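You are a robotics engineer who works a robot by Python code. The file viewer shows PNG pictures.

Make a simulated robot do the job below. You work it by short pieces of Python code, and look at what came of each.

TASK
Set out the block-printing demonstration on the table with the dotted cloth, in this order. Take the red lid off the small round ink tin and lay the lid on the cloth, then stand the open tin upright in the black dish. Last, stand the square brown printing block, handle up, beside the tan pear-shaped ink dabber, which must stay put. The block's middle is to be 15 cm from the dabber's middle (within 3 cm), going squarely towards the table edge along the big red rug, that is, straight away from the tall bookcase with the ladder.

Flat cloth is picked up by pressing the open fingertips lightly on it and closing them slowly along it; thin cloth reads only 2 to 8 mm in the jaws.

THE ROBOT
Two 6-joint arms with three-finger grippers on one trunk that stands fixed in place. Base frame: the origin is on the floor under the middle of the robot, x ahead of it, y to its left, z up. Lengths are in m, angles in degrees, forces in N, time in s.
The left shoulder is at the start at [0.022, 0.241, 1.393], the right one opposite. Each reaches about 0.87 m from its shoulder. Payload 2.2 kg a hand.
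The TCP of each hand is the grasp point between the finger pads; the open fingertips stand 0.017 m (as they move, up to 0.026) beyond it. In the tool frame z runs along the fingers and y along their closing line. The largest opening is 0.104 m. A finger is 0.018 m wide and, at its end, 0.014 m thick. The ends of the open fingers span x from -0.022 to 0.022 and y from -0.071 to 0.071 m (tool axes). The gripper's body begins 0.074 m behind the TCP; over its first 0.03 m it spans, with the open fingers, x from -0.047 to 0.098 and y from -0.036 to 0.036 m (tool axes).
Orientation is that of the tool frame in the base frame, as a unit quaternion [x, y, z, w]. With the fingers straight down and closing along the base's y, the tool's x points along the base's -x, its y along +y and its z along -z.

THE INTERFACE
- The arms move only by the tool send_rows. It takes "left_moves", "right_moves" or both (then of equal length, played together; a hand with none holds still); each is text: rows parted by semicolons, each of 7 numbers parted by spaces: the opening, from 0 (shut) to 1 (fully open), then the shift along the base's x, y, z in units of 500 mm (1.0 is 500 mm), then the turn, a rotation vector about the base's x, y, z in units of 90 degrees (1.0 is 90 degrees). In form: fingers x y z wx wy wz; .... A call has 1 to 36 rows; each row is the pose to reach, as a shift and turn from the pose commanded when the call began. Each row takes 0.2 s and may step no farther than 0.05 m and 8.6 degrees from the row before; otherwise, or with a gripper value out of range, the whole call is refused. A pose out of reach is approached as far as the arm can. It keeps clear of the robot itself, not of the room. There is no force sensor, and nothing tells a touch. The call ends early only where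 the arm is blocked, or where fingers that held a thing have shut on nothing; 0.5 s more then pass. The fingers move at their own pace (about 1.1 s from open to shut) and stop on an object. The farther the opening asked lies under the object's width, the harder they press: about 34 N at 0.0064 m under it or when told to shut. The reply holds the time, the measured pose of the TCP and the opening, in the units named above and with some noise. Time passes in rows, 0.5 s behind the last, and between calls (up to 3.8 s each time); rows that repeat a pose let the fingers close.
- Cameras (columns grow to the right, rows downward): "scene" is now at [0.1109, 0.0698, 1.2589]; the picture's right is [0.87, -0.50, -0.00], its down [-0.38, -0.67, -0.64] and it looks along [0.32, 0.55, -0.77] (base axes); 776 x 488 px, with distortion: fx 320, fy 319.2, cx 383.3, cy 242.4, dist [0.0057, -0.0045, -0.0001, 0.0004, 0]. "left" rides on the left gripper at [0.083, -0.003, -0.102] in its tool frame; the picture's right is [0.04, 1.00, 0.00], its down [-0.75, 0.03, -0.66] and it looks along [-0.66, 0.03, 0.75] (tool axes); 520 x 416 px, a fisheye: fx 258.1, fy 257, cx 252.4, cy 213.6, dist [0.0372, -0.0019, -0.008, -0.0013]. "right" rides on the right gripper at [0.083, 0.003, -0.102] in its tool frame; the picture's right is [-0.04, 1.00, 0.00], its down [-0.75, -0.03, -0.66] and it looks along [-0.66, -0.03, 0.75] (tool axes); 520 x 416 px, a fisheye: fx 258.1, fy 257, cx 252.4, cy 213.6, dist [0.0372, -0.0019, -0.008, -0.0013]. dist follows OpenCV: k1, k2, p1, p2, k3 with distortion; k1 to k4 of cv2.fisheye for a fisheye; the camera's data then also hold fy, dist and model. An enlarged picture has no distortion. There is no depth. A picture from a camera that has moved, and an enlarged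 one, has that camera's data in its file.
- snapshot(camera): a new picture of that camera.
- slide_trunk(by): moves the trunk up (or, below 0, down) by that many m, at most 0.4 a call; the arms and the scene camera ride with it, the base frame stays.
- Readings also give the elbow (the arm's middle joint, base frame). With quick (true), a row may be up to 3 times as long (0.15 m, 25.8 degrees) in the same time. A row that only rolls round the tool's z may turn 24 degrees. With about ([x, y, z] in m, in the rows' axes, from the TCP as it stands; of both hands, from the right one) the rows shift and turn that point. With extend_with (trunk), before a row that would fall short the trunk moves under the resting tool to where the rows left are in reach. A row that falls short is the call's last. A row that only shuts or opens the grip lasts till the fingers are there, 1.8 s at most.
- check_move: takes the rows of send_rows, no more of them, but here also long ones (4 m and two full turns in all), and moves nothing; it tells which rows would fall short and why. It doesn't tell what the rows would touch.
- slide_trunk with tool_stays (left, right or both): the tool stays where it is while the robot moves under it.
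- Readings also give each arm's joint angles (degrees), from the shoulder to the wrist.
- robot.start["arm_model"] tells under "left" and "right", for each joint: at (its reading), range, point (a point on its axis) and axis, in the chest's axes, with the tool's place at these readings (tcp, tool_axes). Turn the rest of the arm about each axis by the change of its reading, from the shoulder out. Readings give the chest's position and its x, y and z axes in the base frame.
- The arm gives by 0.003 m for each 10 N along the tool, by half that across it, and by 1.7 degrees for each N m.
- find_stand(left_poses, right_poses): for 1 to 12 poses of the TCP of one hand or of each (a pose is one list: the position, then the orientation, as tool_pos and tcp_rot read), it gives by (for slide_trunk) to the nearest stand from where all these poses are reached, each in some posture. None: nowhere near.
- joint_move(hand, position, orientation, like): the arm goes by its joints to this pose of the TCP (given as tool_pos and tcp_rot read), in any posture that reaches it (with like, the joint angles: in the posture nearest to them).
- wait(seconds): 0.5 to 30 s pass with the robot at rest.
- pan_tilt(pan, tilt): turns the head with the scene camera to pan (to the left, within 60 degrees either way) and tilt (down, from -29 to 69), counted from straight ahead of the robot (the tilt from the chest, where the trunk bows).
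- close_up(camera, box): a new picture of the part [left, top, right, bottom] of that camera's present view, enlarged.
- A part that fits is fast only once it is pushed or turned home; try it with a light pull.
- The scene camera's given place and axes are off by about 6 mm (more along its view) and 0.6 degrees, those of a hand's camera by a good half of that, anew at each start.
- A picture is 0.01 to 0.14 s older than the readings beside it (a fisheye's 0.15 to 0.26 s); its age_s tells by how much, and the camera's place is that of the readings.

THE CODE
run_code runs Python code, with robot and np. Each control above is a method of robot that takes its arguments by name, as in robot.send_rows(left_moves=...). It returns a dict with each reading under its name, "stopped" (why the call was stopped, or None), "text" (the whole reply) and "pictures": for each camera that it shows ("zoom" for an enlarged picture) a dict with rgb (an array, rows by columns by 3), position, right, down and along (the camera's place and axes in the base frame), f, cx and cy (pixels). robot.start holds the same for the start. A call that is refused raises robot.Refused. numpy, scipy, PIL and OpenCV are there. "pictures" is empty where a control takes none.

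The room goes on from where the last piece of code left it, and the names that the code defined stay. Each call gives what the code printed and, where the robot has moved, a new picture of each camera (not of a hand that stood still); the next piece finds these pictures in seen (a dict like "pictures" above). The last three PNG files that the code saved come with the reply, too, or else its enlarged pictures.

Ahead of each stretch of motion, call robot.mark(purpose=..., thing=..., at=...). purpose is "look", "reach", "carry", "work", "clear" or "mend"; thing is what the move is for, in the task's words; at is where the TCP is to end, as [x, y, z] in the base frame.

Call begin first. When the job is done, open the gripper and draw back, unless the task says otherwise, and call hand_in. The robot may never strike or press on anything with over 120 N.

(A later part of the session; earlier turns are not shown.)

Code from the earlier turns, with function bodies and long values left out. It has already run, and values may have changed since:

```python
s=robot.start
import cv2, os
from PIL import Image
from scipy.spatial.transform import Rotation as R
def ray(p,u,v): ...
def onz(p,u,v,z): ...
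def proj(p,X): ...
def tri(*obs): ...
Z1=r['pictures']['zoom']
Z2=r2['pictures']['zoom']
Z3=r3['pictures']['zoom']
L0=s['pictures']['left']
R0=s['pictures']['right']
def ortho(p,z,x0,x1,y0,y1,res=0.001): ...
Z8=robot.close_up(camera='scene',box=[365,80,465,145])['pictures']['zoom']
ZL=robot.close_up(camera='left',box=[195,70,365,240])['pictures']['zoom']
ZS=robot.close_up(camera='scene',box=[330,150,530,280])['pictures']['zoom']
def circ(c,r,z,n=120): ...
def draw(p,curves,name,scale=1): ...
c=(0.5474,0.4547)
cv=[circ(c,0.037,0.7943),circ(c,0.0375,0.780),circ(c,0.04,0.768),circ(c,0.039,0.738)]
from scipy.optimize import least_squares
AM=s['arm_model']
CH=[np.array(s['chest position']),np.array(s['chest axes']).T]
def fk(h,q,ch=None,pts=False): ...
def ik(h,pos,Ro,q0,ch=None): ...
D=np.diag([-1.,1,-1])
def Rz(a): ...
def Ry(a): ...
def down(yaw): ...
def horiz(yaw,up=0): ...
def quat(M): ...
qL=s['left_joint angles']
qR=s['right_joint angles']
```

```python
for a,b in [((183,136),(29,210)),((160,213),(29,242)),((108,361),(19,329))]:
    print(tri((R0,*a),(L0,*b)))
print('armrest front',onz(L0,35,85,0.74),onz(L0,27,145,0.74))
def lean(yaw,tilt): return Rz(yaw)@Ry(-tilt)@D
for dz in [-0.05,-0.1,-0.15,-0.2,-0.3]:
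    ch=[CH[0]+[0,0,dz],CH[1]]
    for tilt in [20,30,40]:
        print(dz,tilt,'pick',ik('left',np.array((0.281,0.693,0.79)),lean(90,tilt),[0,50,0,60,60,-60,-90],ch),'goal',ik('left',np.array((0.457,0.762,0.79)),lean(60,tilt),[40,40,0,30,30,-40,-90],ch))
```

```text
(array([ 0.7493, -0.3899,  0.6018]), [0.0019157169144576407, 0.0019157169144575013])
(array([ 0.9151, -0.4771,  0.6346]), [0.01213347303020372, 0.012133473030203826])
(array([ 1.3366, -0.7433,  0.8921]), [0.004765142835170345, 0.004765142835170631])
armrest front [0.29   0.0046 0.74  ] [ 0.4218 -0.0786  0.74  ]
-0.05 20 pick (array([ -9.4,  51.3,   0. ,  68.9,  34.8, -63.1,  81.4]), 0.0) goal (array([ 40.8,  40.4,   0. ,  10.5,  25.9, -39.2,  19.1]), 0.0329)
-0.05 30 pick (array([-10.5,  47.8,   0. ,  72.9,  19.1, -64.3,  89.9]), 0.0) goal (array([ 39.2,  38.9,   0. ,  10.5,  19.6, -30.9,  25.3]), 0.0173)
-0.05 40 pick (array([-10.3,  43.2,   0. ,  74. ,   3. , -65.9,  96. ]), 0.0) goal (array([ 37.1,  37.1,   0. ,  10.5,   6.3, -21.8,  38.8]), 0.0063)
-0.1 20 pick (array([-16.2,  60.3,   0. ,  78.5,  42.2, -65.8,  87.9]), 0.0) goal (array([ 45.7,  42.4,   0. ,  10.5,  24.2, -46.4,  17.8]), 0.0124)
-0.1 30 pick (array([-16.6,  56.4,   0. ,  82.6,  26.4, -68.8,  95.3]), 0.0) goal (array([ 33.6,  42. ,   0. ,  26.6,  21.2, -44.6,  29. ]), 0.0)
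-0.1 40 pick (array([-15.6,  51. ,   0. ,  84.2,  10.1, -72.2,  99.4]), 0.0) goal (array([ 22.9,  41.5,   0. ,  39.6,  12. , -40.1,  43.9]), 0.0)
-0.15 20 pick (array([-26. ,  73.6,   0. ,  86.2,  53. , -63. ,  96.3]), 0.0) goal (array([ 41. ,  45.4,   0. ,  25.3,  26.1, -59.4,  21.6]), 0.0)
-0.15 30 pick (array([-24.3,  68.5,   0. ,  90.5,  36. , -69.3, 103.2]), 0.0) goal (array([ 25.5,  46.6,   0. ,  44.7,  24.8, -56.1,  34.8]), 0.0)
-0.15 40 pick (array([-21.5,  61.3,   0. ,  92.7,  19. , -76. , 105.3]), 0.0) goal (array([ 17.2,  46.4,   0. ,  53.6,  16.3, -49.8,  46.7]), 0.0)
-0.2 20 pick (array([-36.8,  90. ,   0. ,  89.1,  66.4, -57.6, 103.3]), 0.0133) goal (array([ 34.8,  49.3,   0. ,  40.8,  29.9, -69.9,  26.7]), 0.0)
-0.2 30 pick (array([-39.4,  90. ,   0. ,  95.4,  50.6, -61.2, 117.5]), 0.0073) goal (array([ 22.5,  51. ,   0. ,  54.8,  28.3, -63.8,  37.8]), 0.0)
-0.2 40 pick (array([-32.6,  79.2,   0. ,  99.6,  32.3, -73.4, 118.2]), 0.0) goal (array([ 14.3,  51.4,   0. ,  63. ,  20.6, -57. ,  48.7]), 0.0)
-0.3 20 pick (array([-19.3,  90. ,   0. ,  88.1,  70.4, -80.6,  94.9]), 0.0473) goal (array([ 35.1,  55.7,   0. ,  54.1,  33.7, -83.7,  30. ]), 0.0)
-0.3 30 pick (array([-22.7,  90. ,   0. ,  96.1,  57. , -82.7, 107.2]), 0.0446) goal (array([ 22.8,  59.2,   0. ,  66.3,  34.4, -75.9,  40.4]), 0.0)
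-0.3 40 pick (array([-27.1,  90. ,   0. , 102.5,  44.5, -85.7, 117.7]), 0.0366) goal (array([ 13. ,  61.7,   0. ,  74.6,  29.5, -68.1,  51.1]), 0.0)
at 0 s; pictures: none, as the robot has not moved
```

```python
from scipy.spatial.transform import Slerp
from math import comb
CMD={}
def sync(r,hands=('left','right')):
    for h in hands:
        g=CMD.get(h,[0,0,1.0])[2]
        CMD[h]=[np.array(r[h+'_tool_pos'],float),R.from_quat(r[h+'_tcp_rot']).as_matrix(),g]
def ease(n,a=0.25):
    t=(np.arange(n)+.5)/n;v=np.minimum(1,np.minimum(t,1-t)/a);return np.cumsum(v)/v.sum()
def rounded(pts,rad=0.04):
    pts=[np.array(p,float) for p in pts];out=[pts[0]]
    for i in range(1,len(pts)-1):
        a,b,c=pts[i-1],pts[i],pts[i+1];la=np.linalg.norm(a-b);lc=np.linalg.norm(c-b)
        A=b+(a-b)/la*min(rad,la*.5);C=b+(c-b)/lc*min(rad,lc*.5)
        for t in np.linspace(0,1,15): out.append((1-t)**2*A+2*t*(1-t)*b+t*t*C)
    out.append(pts[-1]);return np.array(out)
def plan(h,pts,Ro=None,g=None,n=None,vmax=0.04,wmax=8.0,rot=(0,1),rv=None,rad=0.04,gspan=(0,1)):
    p0,R0_,g0=CMD[h]
    P=rounded([p0]+list(pts),rad);S=np.r_[0,np.cumsum(np.linalg.norm(np.diff(P,axis=0),axis=1)+1e-9)]
    if rv is None: rv=R.from_matrix(Ro@R0_.T).as_rotvec() if Ro is not None else np.zeros(3)
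    g=g0 if g is None else g
    def mk(n):
        e=ease(n);pos=np.stack([np.interp(e*S[-1],S,P[:,k]) for k in range(3)],1)
        er=np.clip((e-rot[0])/(rot[1]-rot[0]),0,1);eg=np.clip((e-gspan[0])/(gspan[1]-gspan[0]),0,1)
        return [(g0+(g-g0)*eg[i],pos[i]-p0,rv*er[i]) for i in range(n)]
    if n: return mk(n)
    for n in range(2,37):
        rows=mk(n);dp=np.diff([np.zeros(3)]+[x[1] for x in rows],axis=0);dw=np.diff([np.zeros(3)]+[x[2] for x in rows],axis=0)
        if np.linalg.norm(dp,axis=1).max()<=vmax and np.degrees(np.linalg.norm(dw,axis=1).max())<=wmax: return rows
    raise Exception('too long')
def txt(rows): return '; '.join(' '.join('%.5f'%v for v in [g,*(p/0.5),*(np.degrees(w)/90)]) for g,p,w in rows)
def show(r):
    print('stopped:',r['stopped']);print(r['text'])
def go(left=None,right=None,**kw):
    global LAST
    a={}
    if left: a['left_moves']=txt(left)
    if right: a['right_moves']=txt(right)
    r=robot.send_rows(**a,**kw);LAST=r
    for h,rows in (('left',left),('right',right)):
        if rows:
            g,p,w=rows[-1];CMD[h]=[CMD[h][0]+p,R.from_rotvec(w).as_matrix()@CMD[h][1],g]
    show(r);return r
def chk(left=None,right=None):
    a={}
    if left: a['left_moves']=txt(left)
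    if right: a['right_moves']=txt(right)
    t=robot.check_move(**a)['text'];print('check:',t);return t
robot.mark(purpose='reach',thing='red lid of the ink tin',at=[0.548,0.455,0.803])
r=robot.slide_trunk(by=-0.1);show(r);sync(r)
rows=plan('left',[(0.545,0.455,0.90),(0.548,0.455,0.86)],down(-90))
print(len(rows));chk(rows)
```

```text
stopped: None
t: 1.8
left_tool_pos: [0.3162, 0.4348, 0.9683]
left_tcp_rot: [-0.001, 1.0, 0.001, -0.005]
left_finger_gap: 0.1041
left_joint angles: [-17.3, 86.8, 0.0, 123.7, 77.0, -76.8, 34.8]
left_elbow: [0.0491, 0.5858, 1.2617]
right_tool_pos: [0.6279, -0.2409, 0.8873]
right_tcp_rot: [0.0, 1.0, 0.0, 0.0]
right_finger_gap: 0.1044
right_joint angles: [51.7, 0.0, 0.0, 45.5, 0.0, -95.8, 0.0]
right_elbow: [0.3097, -0.2416, 1.0967]
trunk travel left (down, up): [-0.484, 0.257]
chest position: [0.0059, 0.0002, 1.2922]
chest axes: [[0.9997, 0.0, -0.0237], [0.0, 1.0, -0.0002], [0.0237, 0.0002, 0.9997]]
head pan, tilt: [60.2, 50.5]
15
check: every row is in reach
at 2 s; pictures: scene, right, left
```

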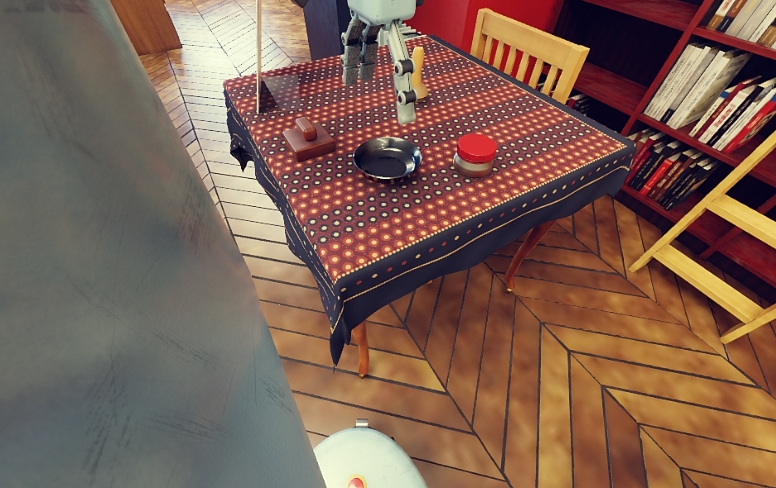

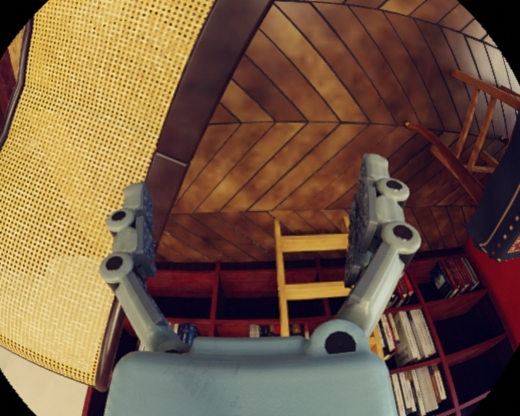

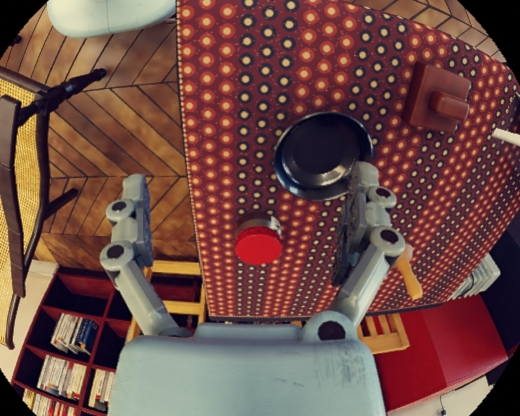

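```python
L1=seen['left'];S1=seen['scene']
def zoom(c,box): return robot.close_up(camera=c,box=[int(b) for b in box])['pictures']['zoom']
ZL1=zoom('left',[220,100,390,270]);ZS1=zoom('scene',[340,105,510,212])
r=go(rows)
CH=[np.array(r['chest position']),np.array(r['chest axes']).T]
L2=robot.snapshot(camera='left')['pictures']['left']
u,v=proj(L2,[0.548,0.455,0.785])[0]
ZL2=zoom('left',[u-75,v-75,u+75,v+75]);ZS2=zoom('scene',[400,70,580,185])
```

```text
stopped: None
t: 5.3
left_tool_pos: [0.5471, 0.4538, 0.8606]
left_tcp_rot: [0.709, 0.705, -0.002, -0.002]
left_finger_gap: 0.1041
left_joint angles: [38.4, 23.4, 0.0, 58.6, 18.5, -98.0, -102.4]
left_elbow: [0.2384, 0.3779, 1.059]
right_tool_pos: [0.6276, -0.2413, 0.887]
right_tcp_rot: [0.0, 1.0, 0.0, 0.0]
right_finger_gap: 0.1044
right_joint angles: [51.8, 0.0, 0.0, 45.3, 0.0, -95.7, 0.0]
right_elbow: [0.3097, -0.2416, 1.0967]
left joints allow a turn about the tool's z of: [70.0, -270.0]
trunk travel left (down, up): [-0.484, 0.257]
chest position: [0.0064, -0.0, 1.2923]
chest axes: [[0.9997, 0.0, -0.0241], [0.0, 1.0, -0.0001], [0.0241, 0.0001, 0.9997]]
head pan, tilt: [60.2, 50.5]
at 5 s; pictures: scene, left, 024_zoom.png, 027_zoom.png, 028_zoom.png
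```

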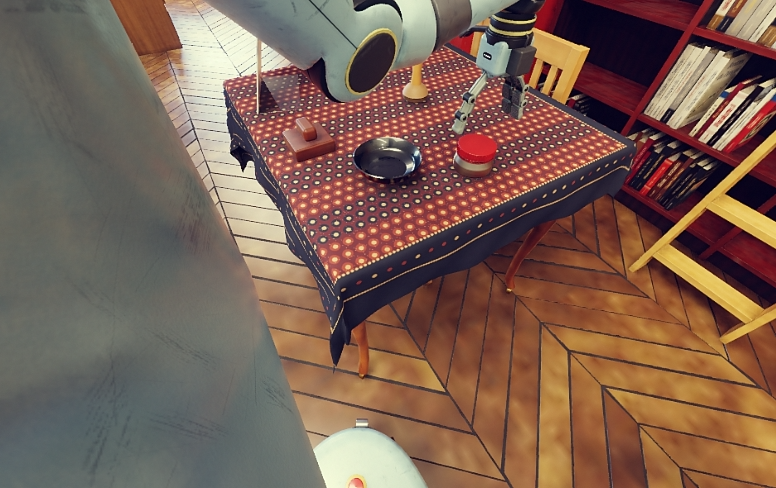

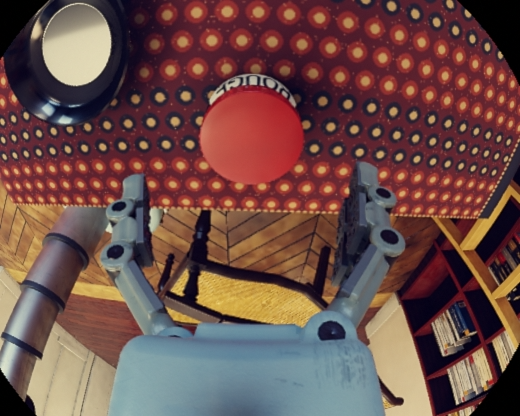

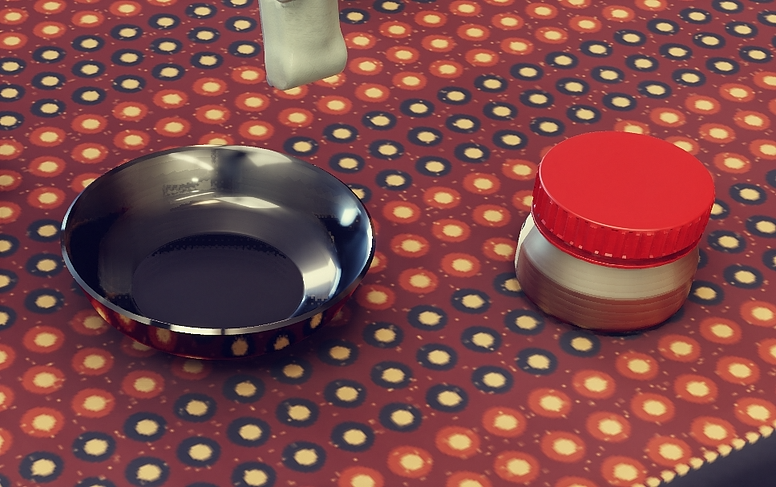

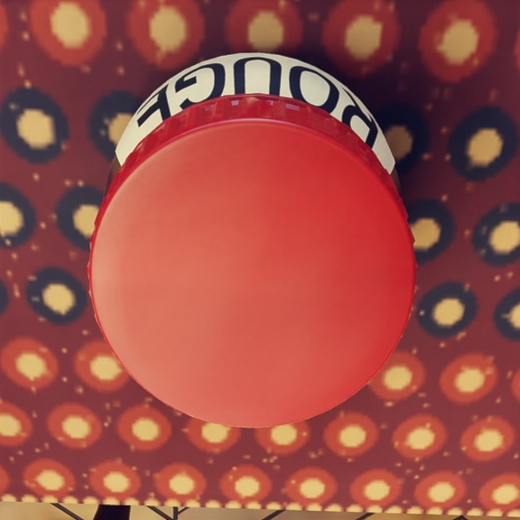

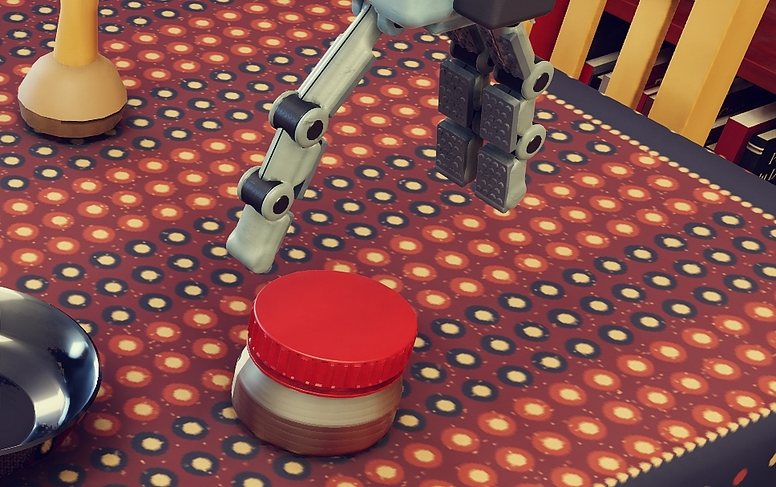

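```python
from scipy import ndimage as ndi
from scipy.spatial import cKDTree
def dots(p,z=0.741,x0=0.2,x1=0.72,y0=0.355,y1=0.85,res=0.0005):
    im=ortho(p,z,x0,x1,y0,y1,res).astype(np.float32)
    g=im[...,1];d=ndi.gaussian_filter(g,5)-ndi.gaussian_filter(g,11)
    mx=(d==ndi.maximum_filter(d,25))&(d>14)
    out=[]
    yy,xx=np.mgrid[-18:19,-18:19];rr=np.hypot(xx,yy)
    for i,j in zip(*np.nonzero(mx)):
        if i<19 or j<19 or i>=g.shape[0]-19 or j>=g.shape[1]-19: continue
        w=g[i-18:i+19,j-18:j+19];ring=w[(rr>13)&(rr<18)];c=w[rr<4].mean()
        if ring.min()<5 or ring.max()>c*0.68 or im[i,j,2]>im[i,j,1]*.85: continue
        ww=np.clip(w-(c+ring.mean())/2,0,None)*(rr<13)
        X=np.array([x1-(i+(ww*yy).sum()/ww.sum())*res,y1-(j+(ww*xx).sum()/ww.sum())*res,z])
        if (X-p['position'])@p['along']>0: out.append(X)
    return np.array(out)
def axes(p): return np.stack([p['right'],p['down'],p['along']],1)
views=[('L',ZL),('L',ZL1),('L',L2),('L',ZL2),('L',L1),('S',ZS),('S',Z1),('S',ZS1),('S',ZS2)]
DD=[dots(p) for _,p in views];print([len(d) for d in DD])
def calib(views,DD):
    pairs=[]
    for a in range(len(views)):
        for b in range(a):
            d,i=cKDTree(DD[b]).query(DD[a]);k=d<0.011
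            if k.sum()>3: pairs.append((a,b,np.nonzero(k)[0],i[k]))
    def pts(x,k):
        t,p=views[k];c=x[0:6] if t=='L' else x[6:12];A=axes(p)
        o=p['position']+A@c[:3];d=(DD[k]-p['position'])@R.from_rotvec(A@c[3:]).as_matrix().T
        return (o+d*((x[12]-o[2])/d[:,2])[:,None])[:,:2]
    def f(x):
        P=[pts(x,k) for k in range(len(views))]
        return np.concatenate([((P[a][i]-P[b][j])/0.001/np.sqrt(len(i)/4)).ravel() for a,b,i,j in pairs]+[x[:3]/0.002,x[3:6]/0.004,x[6:9]/0.004,x[9:12]/0.007])
    r=least_squares(f,np.r_[np.zeros(12),0.741],x_scale=0.003)
    cov=np.linalg.inv(r.jac.T@r.jac);print(r.x,np.sqrt(np.diag(cov)),r.cost,len(pairs));return r.x
CAL=calib(views,DD)
def fix(p,t):
    c=CAL[0:6] if t=='L' else CAL[6:12];A=axes(p);q=dict(p);q['position']=p['position']+A@c[:3]
    B=R.from_rotvec(A@c[3:]).as_matrix()@A;q['right'],q['down'],q['along']=B.T;return q
def fitcirc(obs,x0):
    def f(x): return [np.linalg.norm(onz(p,u,v,x[2])[:2]-x[:2])-x[3] for p,l in obs for u,v in l]
    r=least_squares(f,x0);return r.x,np.abs(r.fun).max()
lidobs=[('S',Z2,[(279,168),(537,190),(395,97),(420,263)]),('L',Z3,[(144,303),(342,300),(243,228),(243,378)]),('L',ZL2,[(91,270),(414,270),(250,119),(252,428)]),('S',ZS2,[(253,308),(417,322),(325,270),(345,362)])]
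print(fitcirc([(p,l) for t,p,l in lidobs],[.548,.455,.795,.037]))
print(fitcirc([(fix(p,t),l) for t,p,l in lidobs],[.548,.455,.795,.037]))
dishobs=[('S',ZS1,[(61,240),(375,235),(220,145),(215,334)]),('S',Z1,[(280,372),(480,370),(380,305),(378,441)]),('L',ZL,[(213,215),(445,180),(342,89),(310,314)])]
print('dish rim',fitcirc([(fix(p,t),l) for t,p,l in dishobs],[.39,.535,.77,.068]))
print('dish floor',fitcirc([(fix(ZL,'L'),[(257,205),(381,182),(328,133),(312,255)]),(fix(Z1,'S'),[(326,400),(435,398),(380,360)]),(fix(ZS1,'S'),[(132,285),(304,282),(218,232)]),(fix(L2,'L'),[(42,45),(111,42),(76,4),(78,86)])],[.39,.535,.745,.038]))
```

```text
[140, 86, 111, 13, 261, 165, 223, 123, 89]
[ 0.0036 -0.0016  0.0001  0.0009  0.0035  0.0011  0.0011 -0.0036  0.0001
 -0.0037 -0.0028 -0.      0.7355] [0.0007 0.0013 0.0014 0.0009 0.0022 0.0025 0.0015 0.0015 0.0015 0.0012
 0.0022 0.0024 0.0018] 57.25470528789012 35
(array([0.5479, 0.456 , 0.7934, 0.0374]), np.float64(0.0030502991918172073))
(array([0.5498, 0.4593, 0.7912, 0.0374]), np.float64(0.0010110227593516999))
dish rim (array([0.3902, 0.5398, 0.77  , 0.0695]), np.float64(0.0007555990444880478))
dish floor (array([0.3905, 0.539 , 0.7431, 0.0393]), np.float64(0.0007211833174342597))
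at 5 s; pictures: none, as the robot has not moved
```

```python
def hold(h,g=None,n=1): return [(CMD[h][2] if g is None else g,np.zeros(3),np.zeros(3))]*n
def then_grip(rows,g,n=1): return rows+[(g,rows[-1][1],rows[-1][2])]*n
print(CMD['left'])
robot.mark(purpose='reach',thing='red lid of the ink tin',at=[0.55,0.459,0.799])
rows=then_grip(plan('left',[(0.5502,0.4595,0.799)],vmax=0.02),0.6)
r=go(rows)
ZS3=zoom('scene',[425,105,535,185]);ZL3=zoom('left',[140,100,380,320])
```

```text
[array([0.548, 0.455, 0.86 ]), array([[-0.,  1., -0.],
       [ 1.,  0., -0.],
       [-0., -0., -1.]]), np.float64(1.0)]
stopped: None
t: 7.9
left_tool_pos: [0.5498, 0.4599, 0.7987]
left_tcp_rot: [0.709, 0.705, -0.003, -0.002]
left_finger_gap: 0.0739
left_joint angles: [40.4, 21.7, 0.0, 44.6, 16.6, -86.3, -105.6]
left_elbow: [0.2527, 0.3668, 1.0625]
right_tool_pos: [0.6278, -0.2411, 0.8868]
right_tcp_rot: [0.0, 1.0, 0.0, -0.001]
right_finger_gap: 0.1044
right_joint angles: [51.8, 0.0, 0.0, 45.3, 0.0, -95.7, 0.0]
right_elbow: [0.3097, -0.2416, 1.0967]
left joints allow a turn about the tool's z of: [60.0, -270.0]
trunk travel left (down, up): [-0.484, 0.257]
chest position: [0.0078, 0.0011, 1.2926]
chest axes: [[0.9997, -0.0001, -0.0245], [0.0, 1.0, -0.0003], [0.0245, 0.0003, 0.9997]]
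head pan, tilt: [60.2, 50.5]
at 8 s; pictures: scene, left, 031_zoom.png, 032_zoom.png
```

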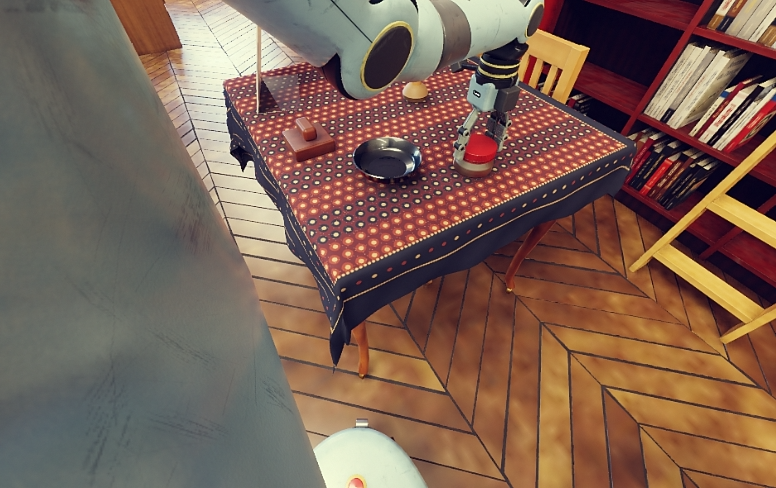

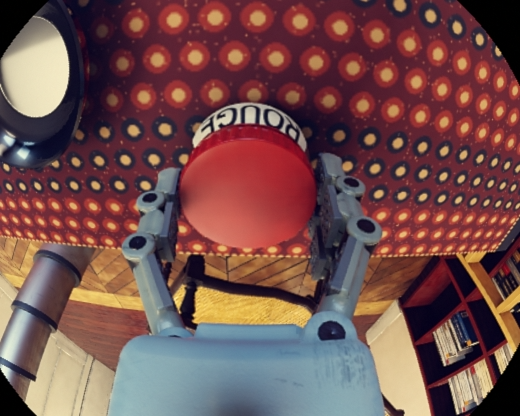

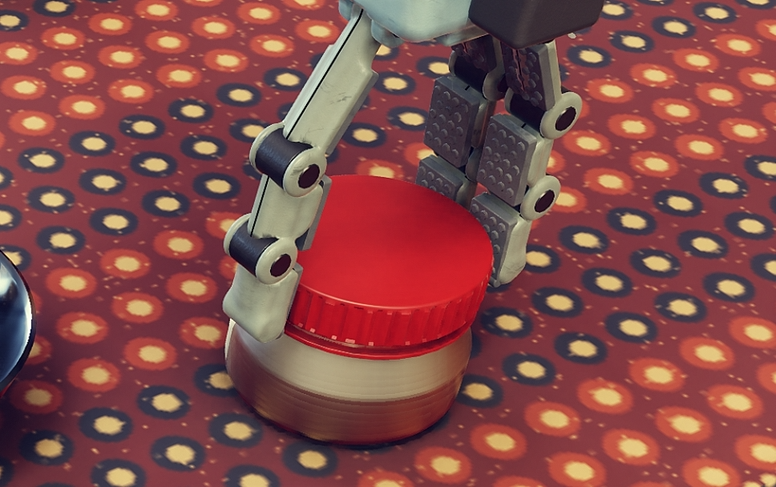

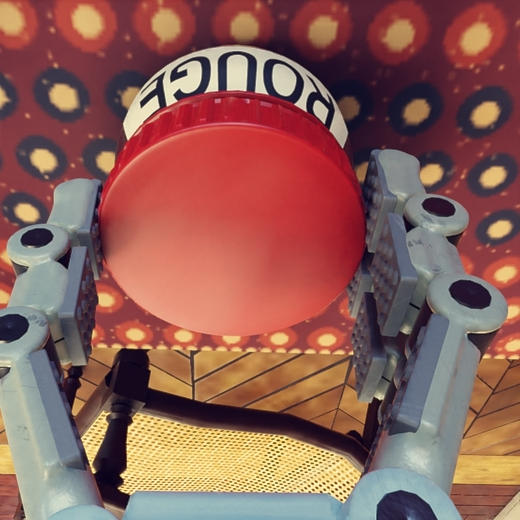

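```python
TCP_PICK=np.array(LAST['left_tool_pos'])
p=fix(ZL3,'L');pts=[(101,222),(366,220),(235,122),(235,335)]
def fitcirc_r(p,pts,rad,x0):
    r=least_squares(lambda x:[np.linalg.norm(onz(p,u,v,x[2])[:2]-x[:2])-rad for u,v in pts],x0);return r.x,np.abs(r.fun).max()
print(fitcirc_r(p,pts,0.0372,[.55,.46,.79]),fitcirc_r(ZL3,pts,0.0372,[.55,.46,.79]))
robot.mark(purpose='carry',thing='ink tin by its red lid',at=[0.45,0.13,0.86])
r=go(plan('left',[(0.5502,0.4595,0.835)],vmax=0.015))
ZS4=zoom('scene',[425,90,545,180])
```

```text
(array([0.5507, 0.4566, 0.7897]), np.float64(0.00012111361937639648)) (array([0.5466, 0.4552, 0.791 ]), np.float64(0.0001341435683001116))
stopped: None
t: 9.0
left_tool_pos: [0.5489, 0.4592, 0.8353]
left_tcp_rot: [0.709, 0.705, -0.003, -0.002]
left_finger_gap: 0.0739
left_joint angles: [39.1, 22.9, 0.0, 52.9, 17.8, -93.3, -103.8]
left_elbow: [0.2453, 0.3728, 1.0596]
right_tool_pos: [0.6277, -0.2411, 0.887]
right_tcp_rot: [0.0, 1.0, 0.0, -0.001]
right_finger_gap: 0.1044
right_joint angles: [51.8, 0.0, 0.0, 45.3, 0.0, -95.7, 0.0]
right_elbow: [0.3097, -0.2416, 1.0967]
left joints allow a turn about the tool's z of: [60.0, -270.0]
trunk travel left (down, up): [-0.484, 0.257]
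chest position: [0.0075, 0.001, 1.2927]
chest axes: [[0.9997, 0.0, -0.0243], [0.0, 1.0, -0.0002], [0.0243, 0.0002, 0.9997]]
head pan, tilt: [60.2, 50.5]
at 9 s; pictures: scene, left, 035_zoom.png
```

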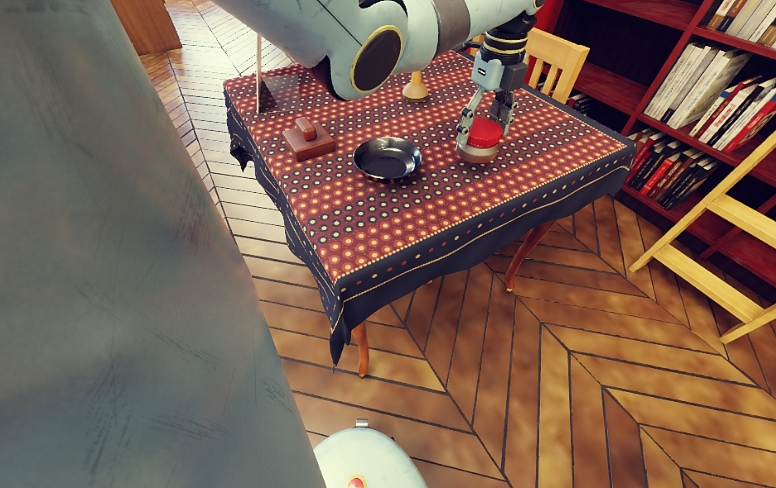

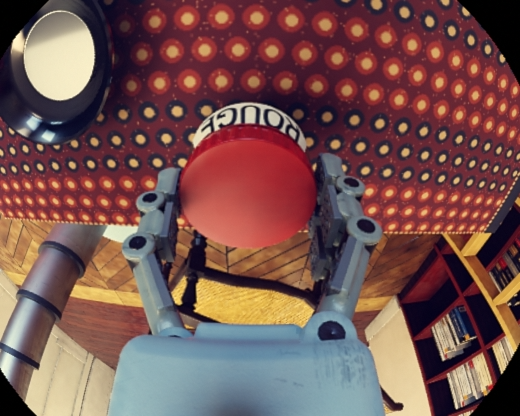

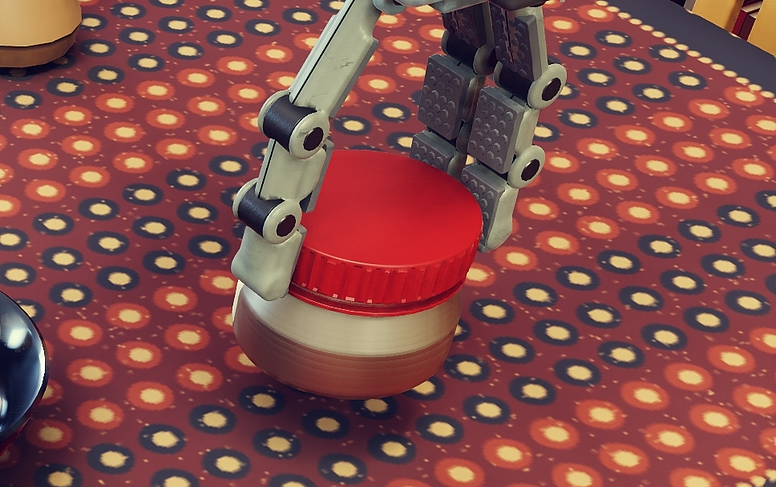

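```python
print('armrest front',tri((L0,35,84),(L2,196,259)))
H=np.array([0.45,0.13,0.865]);YR=75
dR=Rz(YR)@[1,0,0]
GR=H+[0,0,-0.050]
rl=plan('left',[(0.545,0.44,0.865),H],rv=np.radians([0,0,-75]),n=20)
rr=plan('right',[GR-dR*0.16+[0.02,0,0.02],GR-dR*0.095],horiz(YR),n=20,rot=(0,0.92),rad=0.06)
print(np.degrees(np.linalg.norm(np.diff([x[2] for x in rr],axis=0),axis=1)).max())
chk(rl,rr)
print(ik('left',H,down(-165),LAST['left_joint angles']),ik('right',GR,horiz(YR),[20,-10,0,60,90,-60,-90]))
q=LAST['right_joint angles']
for g,p,w in rr[::2]:
    q,e=ik('right',CMD['right'][0]+p,R.from_rotvec(w).as_matrix()@CMD['right'][1],q);print(q,e)
ZL4=zoom('left',[140,100,380,320])
```

```text
armrest front (array([ 0.3291, -0.4156,  0.2548]), [0.04315971519753996, 0.04315971519754002])
8.097973779710918
check: left hand would fall short: row 16, 17, 18, 19, 20 (row 16: the arm would meet the robot's body; short by 0.024 m and 5.0 degrees; no clear posture reaches the last pose from here; it does with the tool turned by [-29.0, -8.0, 0.0] degrees about the base axes; with extend_with the robot looks for a place from which the rows are in reach)
(array([  17.3,  -18.9,    0. ,   95.7,  -19.6, -111.4, -167. ]), 0.0) (array([  14.6,  -16.9,    0. ,   49. ,   84.4,  -65.7, -118.7]), 0.0)
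[ 50.7  -0.1   0.   47.5   0.4 -96.3  -0.3] 0.0
[ 43.7  -0.2   0.   59.6   3.8 -97.1  -3. ] 0.0
[ 32.6  -0.2   0.   76.   11.5 -94.3  -8.4] 0.0
[ 21.2   0.2   0.   88.5  22.4 -86.4 -16.5] 0.0
[ 11.7   0.5   0.   94.4  35.1 -76.3 -28.5] 0.0
[  4.6   0.3   0.   94.6  50.5 -67.6 -46.2] 0.0
[  0.7  -0.9   0.   89.9  67.8 -64.4 -69.2] 0.0
[  1.3  -3.4   0.   79.2  82.9 -68.3 -93.7] 0.0
[   5.8   -6.2    0.    66.2   89.4  -73.4 -110.1] 0.0
[   6.4   -8.2    0.    63.9   88.2  -72.4 -111.9] 0.0
at 9 s; pictures: scene, 038_zoom.png
```

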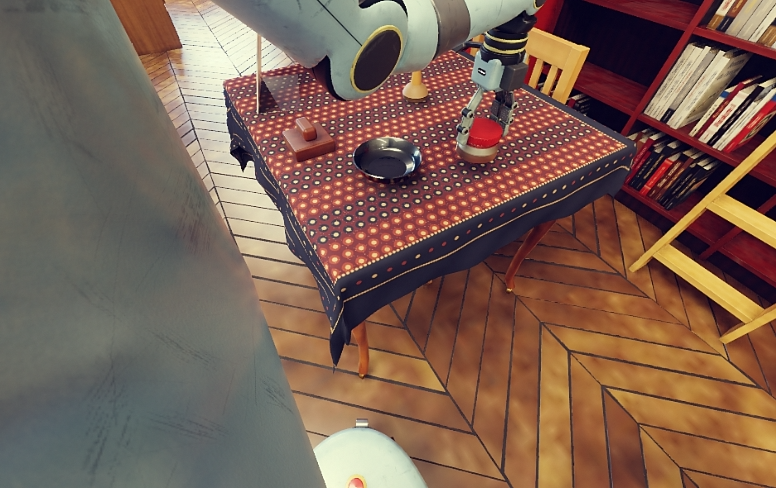

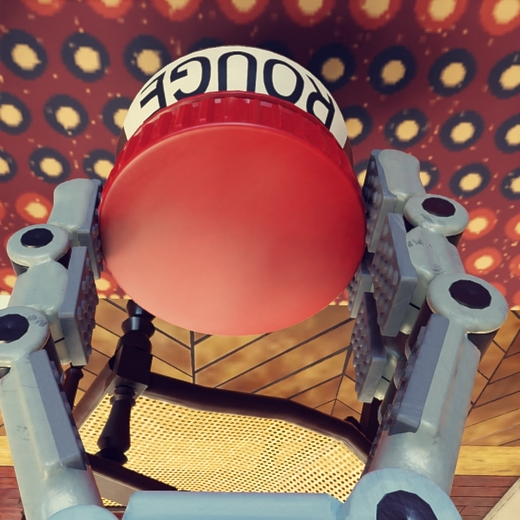

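```python
def row(h,p,Ro=None,rv=None,g=None):
    if rv is None: rv=R.from_matrix(Ro@CMD[h][1].T).as_rotvec()
    return (CMD[h][2] if g is None else g,np.array(p)-CMD[h][0],np.array(rv))
for Hc,yr in [((0.45,0.17,0.86),80),((0.48,0.17,0.86),75),((0.50,0.16,0.86),70),((0.50,0.18,0.86),72),((0.52,0.15,0.86),68),((0.54,0.14,0.86),65),((0.47,0.19,0.86),80)]:
    Hc=np.array(Hc);G=Hc+[0,0,-0.05];d=Rz(yr)@[1,0,0]
    l=[row('left',Hc,rv=np.radians([0,0,a])) for a in (-75,-75,90,255)]
    rr=[row('right',G-d*b,horiz(yr)) for b in (0.095,0,0,0)]
    print(Hc,yr,ik('left',Hc,down(-165),LAST['left_joint angles']),ik('right',G,horiz(yr),[20,-10,0,60,90,-60,-90]));chk(l,rr)
print('armrest front',tri((L0,27,145),(L1,2,160)),tri((L0,43,87),(L1,20,104)))
```

```text
[0.45 0.17 0.86] 80 (array([  17.1,  -12.2,    0. ,   97.1,  -12.8, -112.6, -166.6]), 0.0) (array([  23.7,  -18.8,    0. ,   32.5,   85.7,  -66. , -125.8]), 0.0)
check: left hand would fall short: row 1, 2, 3, 4 (row 1: the arm would meet the robot's body; short by 0.023 m and 6.0 degrees; the last pose is in reach with the trunk moved by 0.2 m; with extend_with the robot looks for a place from which the rows are in reach)
right hand would fall short: row 1, 2, 3, 4 (row 1: the arm would meet the robot's body; short by 0.056 m and 17.0 degrees; no clear posture reaches the last pose from here; with extend_with the robot looks for a place from which the rows are in reach)
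[0.48 0.17 0.86] 75 (array([  22. ,  -11. ,    0. ,   90.1,  -11. , -110.8, -165. ]), 0.0) (array([  29.6,  -18.6,    0. ,   22.6,   93.1,  -61.4, -132.2]), 0.0)
check: left hand would fall short: row 1, 2, 3, 4 (row 1: the arm would meet the robot's body; short by 0.01 m and 3.0 degrees; the last pose is in reach with the trunk moved by 0.15 m; with extend_with the robot looks for a place from which the rows are in reach)
right hand would fall short: row 1, 2, 3, 4 (row 1: the arm would meet the robot's body; short by 0.078 m and 23.0 degrees; no clear posture reaches the last pose from here; with extend_with the robot looks for a place from which the rows are in reach)
[0.5  0.16 0.86] 70 (array([  25.4,  -11.6,    0. ,   84.8,  -11.2, -108.9, -163.9]), 0.0) (array([  29.8,  -18.2,    0. ,   22.5,   97.2,  -58.1, -134. ]), 0.0)
check: left hand would fall short: row 1, 2, 3, 4 (row 1: the arm would meet the robot's body; short by 0.009 m and 2.0 degrees; the last pose is in reach with the trunk moved by 0.1 m; with extend_with the robot looks for a place from which the rows are in reach)
right hand would fall short: row 1, 2, 3, 4 (row 1: the arm would meet the robot's body; short by 0.084 m and 26.0 degrees; no clear posture reaches the last pose from here; with extend_with the robot looks for a place from which the rows are in reach)
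[0.5  0.18 0.86] 72 (array([  25.3,   -8.8,    0. ,   85.5,   -8.5, -109.5, -164.3]), 0.0) (array([  36.3,  -19.4,    0. ,   10.6,  100.7,  -57.7, -140.1]), 0.0046)
check: right hand would fall short: row 1, 2, 3, 4 (row 1: the arm would meet the robot's body; short by 0.126 m and 37.0 degrees; no clear posture reaches the last pose from here; with extend_with the robot looks for a place from which the rows are in reach)
[0.52 0.15 0.86] 68 (array([  29. ,  -12.1,    0. ,   78.9,  -11.2, -106.8, -162.6]), 0.0) (array([  36.8,  -17.1,    0. ,   10.6,  104.4,  -57.8, -140.9]), 0.0017)
check: left hand would fall short: row 1, 2, 3, 4 (row 1: the arm would meet the robot's body; short by 0.006 m and 1.0 degrees; the last pose is in reach with the trunk moved by 0.05 m; with extend_with the robot looks for a place from which the rows are in reach)
right hand would fall short: row 1, 2, 3, 4 (row 1: the arm would meet the robot's body; short by 0.062 m and 20.0 degrees; no clear posture reaches the last pose from here; with extend_with the robot looks for a place from which the rows are in reach)
[0.54 0.14 0.86] 65 (array([  32.8,  -12.5,    0. ,   72.6,  -11. , -104.4, -161.2]), 0.0) (array([  37.5,  -16.6,    0. ,   10.6,  106.9,  -55.5, -141.5]), 0.0051)
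check: left hand would fall short: row 3 (row 3: the arm would meet the robot's body; short by 0.0 m and 154.0 degrees; the last pose is in reach with the trunk moved by 0.05 m; with extend_with the robot looks for a place from which the rows are in reach)
right hand would fall short: row 1, 2, 3, 4 (row 1: the arm would meet the robot's body; short by 0.052 m and 17.0 degrees; no clear posture reaches the last pose from here; with extend_with the robot looks for a place from which the rows are in reach)
[0.47 0.19 0.86] 80 (array([  20.3,   -8.2,    0. ,   93.2,   -8.4, -112.1, -165.5]), 0.0) (array([  36.2,  -19.6,    0. ,   10.6,   93.9,  -62.8, -136.9]), 0.0047)
check: right hand would fall short: row 1, 2, 3, 4 (row 1: the arm would meet the robot's body; short by 0.102 m and 30.0 degrees; no clear posture reaches the last pose from here; with extend_with the robot looks for a place from which the rows are in reach)
armrest front (array([ 0.4496, -0.1781,  0.6553]), [0.008760042167996992, 0.008760042167997008]) (array([ 0.325 , -0.1171,  0.5859]), [0.0033408630231281642, 0.003340863023128131])
at 9 s; pictures: scene
```

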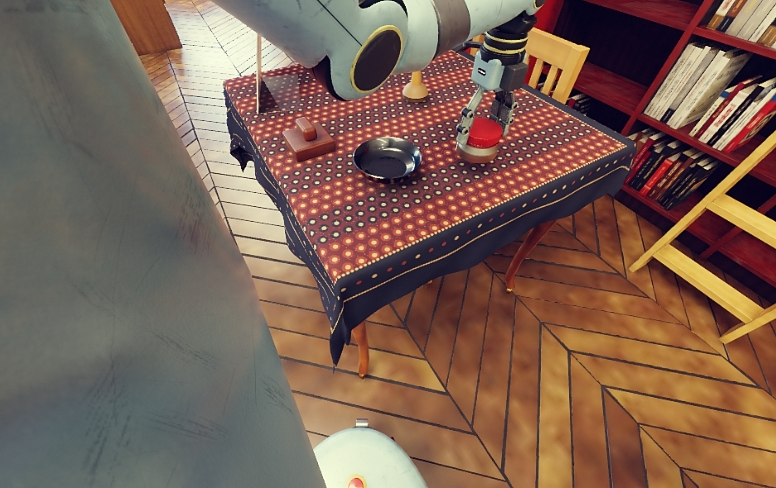

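```python
import time,re
def first_bad(h,rows):
    t=robot.check_move(**{h+'_moves':txt(rows)})['text']
    m=re.search(r'fall short: row ([\d, ]+) \(row \d+: ([^;]+)',t)
    return (None,'') if not m else ([int(a) for a in m.group(1).split(',')],m.group(2))
t0=time.time()
for x in (0.48,0.52,0.56,0.60):
  for z in (0.82,0.86,0.90):
    ys=np.arange(0.24,-0.02,-0.01)
    b,why=first_bad('left',[row('left',(x,y,z),rv=np.radians([0,0,-60])) for y in ys])
    y=ys[b[0]-2] if b and b[0]>1 else None
    print('L',x,z,y,why,ik('left',np.array((x,y,z)),down(-150),LAST['left_joint angles']) if y is not None else b)
print(time.time()-t0)
for x in (0.48,0.52,0.56):
  for z in (0.81,0.85):
   for yr in (60,75,90):
    ys=np.arange(-0.06,0.2,0.01)
    b,why=first_bad('right',[row('right',(x,y,z),horiz(yr)) for y in ys])
    y=ys[b[0]-2] if b and b[0]>1 else None
    print('R',x,z,yr,y,why,ik('right',np.array((x,y,z)),horiz(yr),[20,-10,0,60,90,-60,-90]) if y is not None else b)
print(time.time()-t0)
```

```text
L 0.48 0.82 0.17999999999999994 the arm would meet the robot's body (array([  20.5,   -8.8,    0. ,   85.4,   -8.6, -104.6, -149.3]), 0.0)
L 0.48 0.86 0.17999999999999994 the arm would meet the robot's body (array([  22. ,   -9.4,    0. ,   90.5,   -9.5, -111.1, -150.1]), 0.0)
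L 0.48 0.9 None joint 5 at its end (1 is at the shoulder) [1, 2, 3, 4, 5, 6, 7, 8, 9, 10, 11, 12, 13, 14, 15, 16, 17, 18, 19, 20, 21, 22, 23, 24, 25, 26]
L 0.52 0.82 0.15999999999999992 the arm would meet the robot's body (array([  27.8,  -10.1,    0. ,   73.9,   -9.2, -100.6, -147.2]), 0.0)
L 0.52 0.86 0.15999999999999992 the arm would meet the robot's body (array([  28.9,  -10.8,    0. ,   79.4,  -10. , -107.2, -147.9]), 0.0)
L 0.52 0.9 0.15999999999999992 the arm would meet the robot's body (array([  30.8,  -11.5,    0. ,   83.8,  -10.8, -113.4, -148.7]), 0.0)
L 0.56 0.82 0.11999999999999988 the arm would meet the robot's body (array([  36.8,  -13. ,    0. ,   58.3,  -10.6,  -94.4, -143.2]), 0.0)
L 0.56 0.86 0.11999999999999988 the arm would meet the robot's body (array([  37.2,  -13.8,    0. ,   64.8,  -11.4, -101.2, -144. ]), 0.0)
L 0.56 0.9 0.1299999999999999 the arm would meet the robot's body (array([  38.3,  -13.4,    0. ,   70.5,  -11.2, -107.8, -145.3]), 0.0)
L 0.6 0.82 0.029999999999999805 the arm is stretched (array([  61.6,  -18.6,    0. ,   10.5,   -9.5,  -72.1, -130.8]), 0.0012)
L 0.6 0.86 0.06999999999999984 the arm would meet the robot's body (array([  49.5,  -16.6,    0. ,   42. ,  -11. ,  -91.3, -137.7]), 0.0)
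L 0.6 0.9 0.07999999999999985 the arm would meet the robot's body (array([  48.8,  -16.5,    0. ,   50.6,  -11.2,  -99.1, -139.5]), 0.0)
3.6408801078796387
R 0.48 0.81 60 0.020000000000000018 the arm would meet the robot's body (array([   7.7,   -8.5,    0. ,   61. ,   95.4,  -58.4, -116.5]), 0.0)
R 0.48 0.81 75 0.05000000000000002 the arm would meet the robot's body (array([  18.8,   -8.5,    0. ,   45.7,   90.9,  -70.7, -118. ]), 0.0)
R 0.48 0.81 90 0.030000000000000027 the arm is stretched (array([  39.5,   -5.1,    0. ,   10.6,   89. ,  -84.6, -131.2]), 0.0015)
R 0.48 0.85 60 0.010000000000000009 the arm would meet the robot's body (array([   4.3,   -8.4,    0. ,   73.1,   90. ,  -58.5, -106.2]), 0.0)
R 0.48 0.85 75 0.04000000000000002 the arm would meet the robot's body (array([  14.1,   -8.4,    0. ,   60.6,   87.1,  -71.5, -107.2]), 0.0)
R 0.48 0.85 90 0.10000000000000003 the arm would meet the robot's body (array([  29.6,  -12.1,    0. ,   35.8,   82.9,  -80.2, -115.4]), 0.0)
R 0.52 0.81 60 0.030000000000000027 the arm would meet the robot's body (array([  16.2,   -8.8,    0. ,   49.4,   98. ,  -57.6, -120.3]), 0.0)
R 0.52 0.81 75 0.09000000000000002 the arm is stretched (array([  38.5,  -11. ,    0. ,   10.6,   98.7,  -68. , -135.1]), 0.0011)
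R 0.52 0.81 90 None the arm is stretched [1, 2, 3, 4, 5, 6, 7, 8, 9, 10, 11, 12, 13, 14, 15, 16, 17, 18, 19, 20, 21, 22, 23, 24, 25, 26]
R 0.52 0.85 60 0.020000000000000018 the arm would meet the robot's body (array([  11.9,   -8.7,    0. ,   63.5,   91.4,  -57.4, -108.6]), 0.0)
R 0.52 0.85 75 0.07000000000000003 the arm would meet the robot's body (array([  24. ,  -10.5,    0. ,   45.5,   88.3,  -68.8, -112.8]), 0.0)
R 0.52 0.85 90 0.020000000000000018 the arm is stretched (array([  44.4,   -4.3,    0. ,   10.6,   89.2,  -85.5, -126.3]), 0.0015)
R 0.56 0.81 60 0.09000000000000002 the arm would meet the robot's body (array([  34.2,  -13. ,    0. ,   17.8,  108.3,  -55.5, -138.1]), 0.0)
R 0.56 0.81 75 None the arm is stretched [1, 2, 3, 4, 5, 6, 7, 8, 9, 10, 11, 12, 13, 14, 15, 16, 17, 18, 19, 20, 21, 22, 23, 24, 25, 26]
R 0.56 0.81 90 None the arm is stretched [1, 2, 3, 4, 5, 6, 7, 8, 9, 10, 11, 12, 13, 14, 15, 16, 17, 18, 19, 20, 21, 22, 23, 24, 25, 26]
R 0.56 0.85 60 0.030000000000000027 the arm would meet the robot's body (array([  20.6,   -8.9,    0. ,   51.2,   94.4,  -56.4, -113.2]), 0.0)
R 0.56 0.85 75 0.09000000000000002 the arm is stretched (array([  43.5,  -11. ,    0. ,   10.6,   97.7,  -67.2, -129.9]), 0.001)
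R 0.56 0.85 90 None the arm is stretched [1, 2, 3, 4, 5, 6, 7, 8, 9, 10, 11, 12, 13, 14, 15, 16, 17, 18, 19, 20, 21, 22, 23, 24, 25, 26]
9.018919467926025
at 9 s; pictures: scene
```

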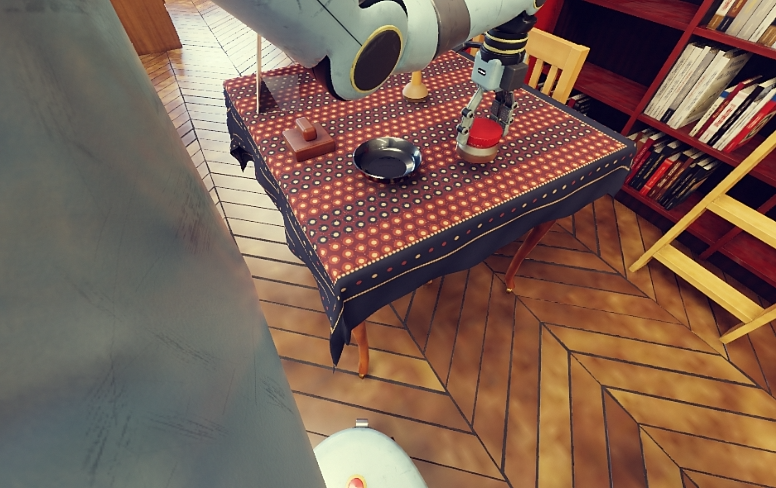

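```python
def lim(j1): return -(9+0.28*max(0,j1-20))
res=[]
for x in (0.56,0.58,0.60,0.62,0.64):
  for z in (0.87,0.90,0.93,0.96):
    for y in (0.08,0.10,0.12,0.14):
      ql,el=ik('left',np.array((x,y,z)),down(0),[45,-12,0,50,-10,-100,0])
      if el>0: continue
      for yr in (55,60,65,70,75,80):
        qr,er=ik('right',np.array((x,y,z-0.05)),horiz(yr),[35,-10,0,40,90,-60,-110])
        if er>0: continue
        m=min(ql[1]-lim(ql[0]),qr[1]-lim(qr[0]),(ql[3]-10.5)/8,(qr[3]-10.5)/8,(ql[5]+115)/4)
        res.append((round(m,2),x,y,z,yr,ql,qr))
res.sort(key=lambda a:-a[0])
for a in res[:14]: print(a)
```

```text
(np.float64(1.72), 0.62, 0.08, 0.96, 70, array([  55.9,  -16.2,    0. ,   48.4,   -9.6, -103.8,   11. ]), array([  43.2,  -10.9,    0. ,   24.3,   94.3,  -61.9, -116.3]))
(np.float64(1.48), 0.6, 0.1, 0.96, 75, array([  50.1,  -15.4,    0. ,   59.6,  -10.7, -109.1,    8.2]), array([  43.8,  -12.2,    0. ,   22.8,   91.9,  -65.2, -116.4]))
(np.float64(1.46), 0.62, 0.08, 0.96, 65, array([  55.9,  -16.2,    0. ,   48.4,   -9.6, -103.8,   11. ]), array([  36.3,  -12.1,    0. ,   36.5,   91.7,  -56.7, -111.3]))
(np.float64(1.43), 0.64, 0.08, 0.93, 55, array([ 62.3, -14.8,   0. ,  31. ,  -7.1, -92.7,  12.7]), array([  40.1,  -13.2,    0. ,   22.9,  105.8,  -48.1, -127.7]))
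(np.float64(1.42), 0.64, 0.08, 0.96, 60, array([ 62.3, -15.1,   0. ,  36.4,  -7.4, -98.1,  12.3]), array([  38.3,  -12.7,    0. ,   32.7,   95.5,  -51.5, -115. ]))
(np.float64(1.02), 0.62, 0.08, 0.93, 60, array([ 55. , -15.8,   0. ,  44.8,  -9.4, -99.3,  11.3]), array([  36.5,  -12.6,    0. ,   29.8,   98.8,  -52.4, -120.8]))
(np.float64(0.84), 0.64, 0.08, 0.96, 65, array([ 62.3, -15.1,   0. ,  36.4,  -7.4, -98.1,  12.3]), array([  46.9,  -11.4,    0. ,   17.2,   99.8,  -57.3, -122. ]))
(np.float64(0.7), 0.62, 0.1, 0.96, 70, array([  54.9,  -14.4,    0. ,   50.9,   -8.8, -105.1,    9.4]), array([  47.2,  -12.5,    0. ,   16.1,   97. ,  -60.5, -121.5]))
(np.float64(0.56), 0.6, 0.08, 0.9, 60, array([ 48.8, -16.5,   0. ,  50.6, -11.2, -99. ,  10.5]), array([  36.4,  -12.3,    0. ,   23.7,  103.5,  -53.8, -128.5]))
(np.float64(0.45), 0.58, 0.12, 0.96, 80, array([  45.5,  -14.4,    0. ,   68.6,  -11.2, -113.2,    5.7]), array([  45.5,  -13.5,    0. ,   19. ,   90.3,  -68.3, -117.7]))
(np.float64(0.44), 0.64, 0.1, 0.96, 60, array([ 60.7, -13.5,   0. ,  39.8,  -6.9, -99.8,  10.5]), array([  40.5,  -14.3,    0. ,   28.1,   97.2,  -50.1, -118.4]))
(np.float64(0.29), 0.6, 0.08, 0.93, 65, array([  49.6,  -17. ,    0. ,   54.5,  -11.5, -103.7,   10.1]), array([  34.3,  -12. ,    0. ,   34. ,   94.3,  -57.3, -116.6]))
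(np.float64(0.29), 0.6, 0.08, 0.93, 70, array([  49.6,  -17. ,    0. ,   54.5,  -11.5, -103.7,   10.1]), array([  42.2,  -10.8,    0. ,   19.9,   97. ,  -62.6, -122.4]))
(np.float64(0.26), 0.6, 0.1, 0.96, 70, array([  50.1,  -15.4,    0. ,   59.6,  -10.7, -109.1,    8.2]), array([  36.3,  -13.3,    0. ,   36.1,   89.1,  -60.4, -110.7]))
at 9 s; pictures: none, as the robot has not moved
```

```python
for Hc,yr in [((0.62,0.08,0.96),67),((0.63,0.08,0.96),64),((0.635,0.08,0.945),60)]:
    Hc=np.array(Hc);G=Hc+[0,0,-0.05];d=Rz(yr)@[1,0,0]
    angs=[-85,-85]+list(range(-65,250,20))
    l=[row('left',Hc,rv=np.radians([0,0,a])) for a in angs]+[row('left',Hc+[0,0,0.035],rv=np.radians([0,0,angs[-1]]))]
    rr=[row('right',G-d*0.095,horiz(yr))]+[row('right',G,horiz(yr),g=0.7)]*(len(l)-1)
    print(Hc,yr,ik('left',Hc,down(-175),LAST['left_joint angles']),ik('right',G,horiz(yr),[20,-10,0,60,90,-60,-90]),ik('right',G-d*.095,horiz(yr),[20,-10,0,60,90,-60,-90]));chk(l,rr);chk(l)
```

```text
[0.62 0.08 0.96] 67 (array([  55.9,  -16.2,    0. ,   48.4,   -9.6, -103.8, -164. ]), 0.0) (array([  38.6,  -11.6,    0. ,   32.6,   92.5,  -58.7, -112.8]), 0.0) (array([  25.3,   -4.1,    0. ,   56.6,   90.6,  -65.1, -100.4]), 0.0)
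check: every row is in reach
check: every row is in reach
[0.63 0.08 0.96] 64 (array([  58.8,  -15.7,    0. ,   42.9,   -8.5, -101.2, -163.4]), 0.0) (array([  39. ,  -12. ,    0. ,   31.8,   94.1,  -55.6, -114.1]), 0.0) (array([  24.4,   -4.8,    0. ,   57.9,   90.3,  -61.8, -100.2]), 0.0)
check: every row is in reach
check: every row is in reach
[0.635 0.08  0.945] 60 (array([  60.1,  -15.2,    0. ,   37.7,   -7.9,  -97.4, -162.9]), 0.0) (array([  39.6,  -12.5,    0. ,   27.5,   99. ,  -52.1, -120.1]), 0.0) (array([  22.4,   -5.9,    0. ,   58. ,   91.4,  -57.5, -102.9]), 0.0)
check: every row is in reach
check: every row is in reach
at 9 s; pictures: scene
```

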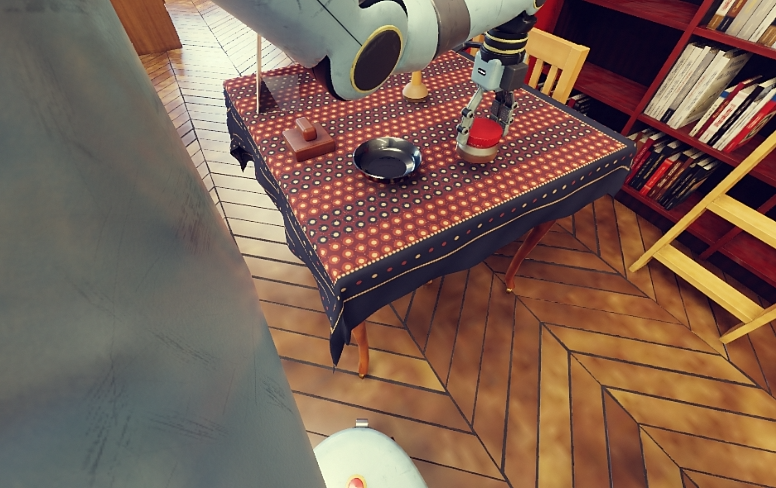

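```python
H=np.array([0.625,0.08,0.96]);YR=65;dR=Rz(YR)@[1,0,0];GR=H+[0,0,-0.051]
rl=plan('left',[(0.57,0.40,0.89),H],rv=np.radians([0,0,-87]),n=19,rad=0.08)
rr=plan('right',[GR-dR*0.17+[0.015,0,0],GR-dR*0.085],horiz(YR),n=19,rot=(0,0.93),rad=0.06)
print(np.degrees(np.linalg.norm(np.diff([x[2] for x in rr],axis=0),axis=1)).max())
if 'every row' in chk(rl,rr):
    robot.mark(purpose='carry',thing='ink tin, to the right hand',at=H.tolist())
    r=go(rl,rr)
    robot.mark(purpose='look',thing='ink tin',at=H.tolist())
    r=robot.pan_tilt(pan=25,tilt=36)
    S5=robot.snapshot(camera='scene')['pictures']['scene'];u,v=proj(S5,H+[0,-0.03,-0.03])[0]
    ZS5=zoom('scene',[u-80,v-50,u+80,v+50])
    R5=robot.snapshot(camera='right')['pictures']['right'];u,v=proj(R5,H+[0,0,-0.035])[0]
    ZR5=zoom('right',[u-90,v-90,u+90,v+90])
```

```text
8.0498842731526
check: every row is in reach
stopped: None
t: 14.0
left_tool_pos: [0.6226, 0.0802, 0.9597]
left_tcp_rot: [1.0, 0.026, 0.0, -0.003]
left_finger_gap: 0.0739
left_joint angles: [56.7, -16.3, 0.0, 46.9, -9.7, -103.2, -165.7]
left_elbow: [0.3138, 0.1443, 1.1283]
right_tool_pos: [0.5893, 0.0036, 0.9075]
right_tcp_rot: [-0.381, 0.597, 0.38, 0.595]
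right_finger_gap: 0.1044
right_joint angles: [25.3, -5.4, 0.0, 56.3, 89.7, -62.4, -100.8]
right_elbow: [0.1901, -0.2094, 0.9932]
left joints allow a turn about the tool's z of: [0.0, -330.0]
right joints allow a turn about the tool's z of: [270.0, -70.0]
trunk travel left (down, up): [-0.484, 0.257]
chest position: [0.0076, 0.0007, 1.2926]
chest axes: [[0.9997, 0.0, -0.0243], [0.0, 1.0, 0.0], [0.0243, 0.0, 0.9997]]
head pan, tilt: [60.2, 50.5]
at 15 s; pictures: scene, right, left, 090_zoom.png, 092_zoom.png
```

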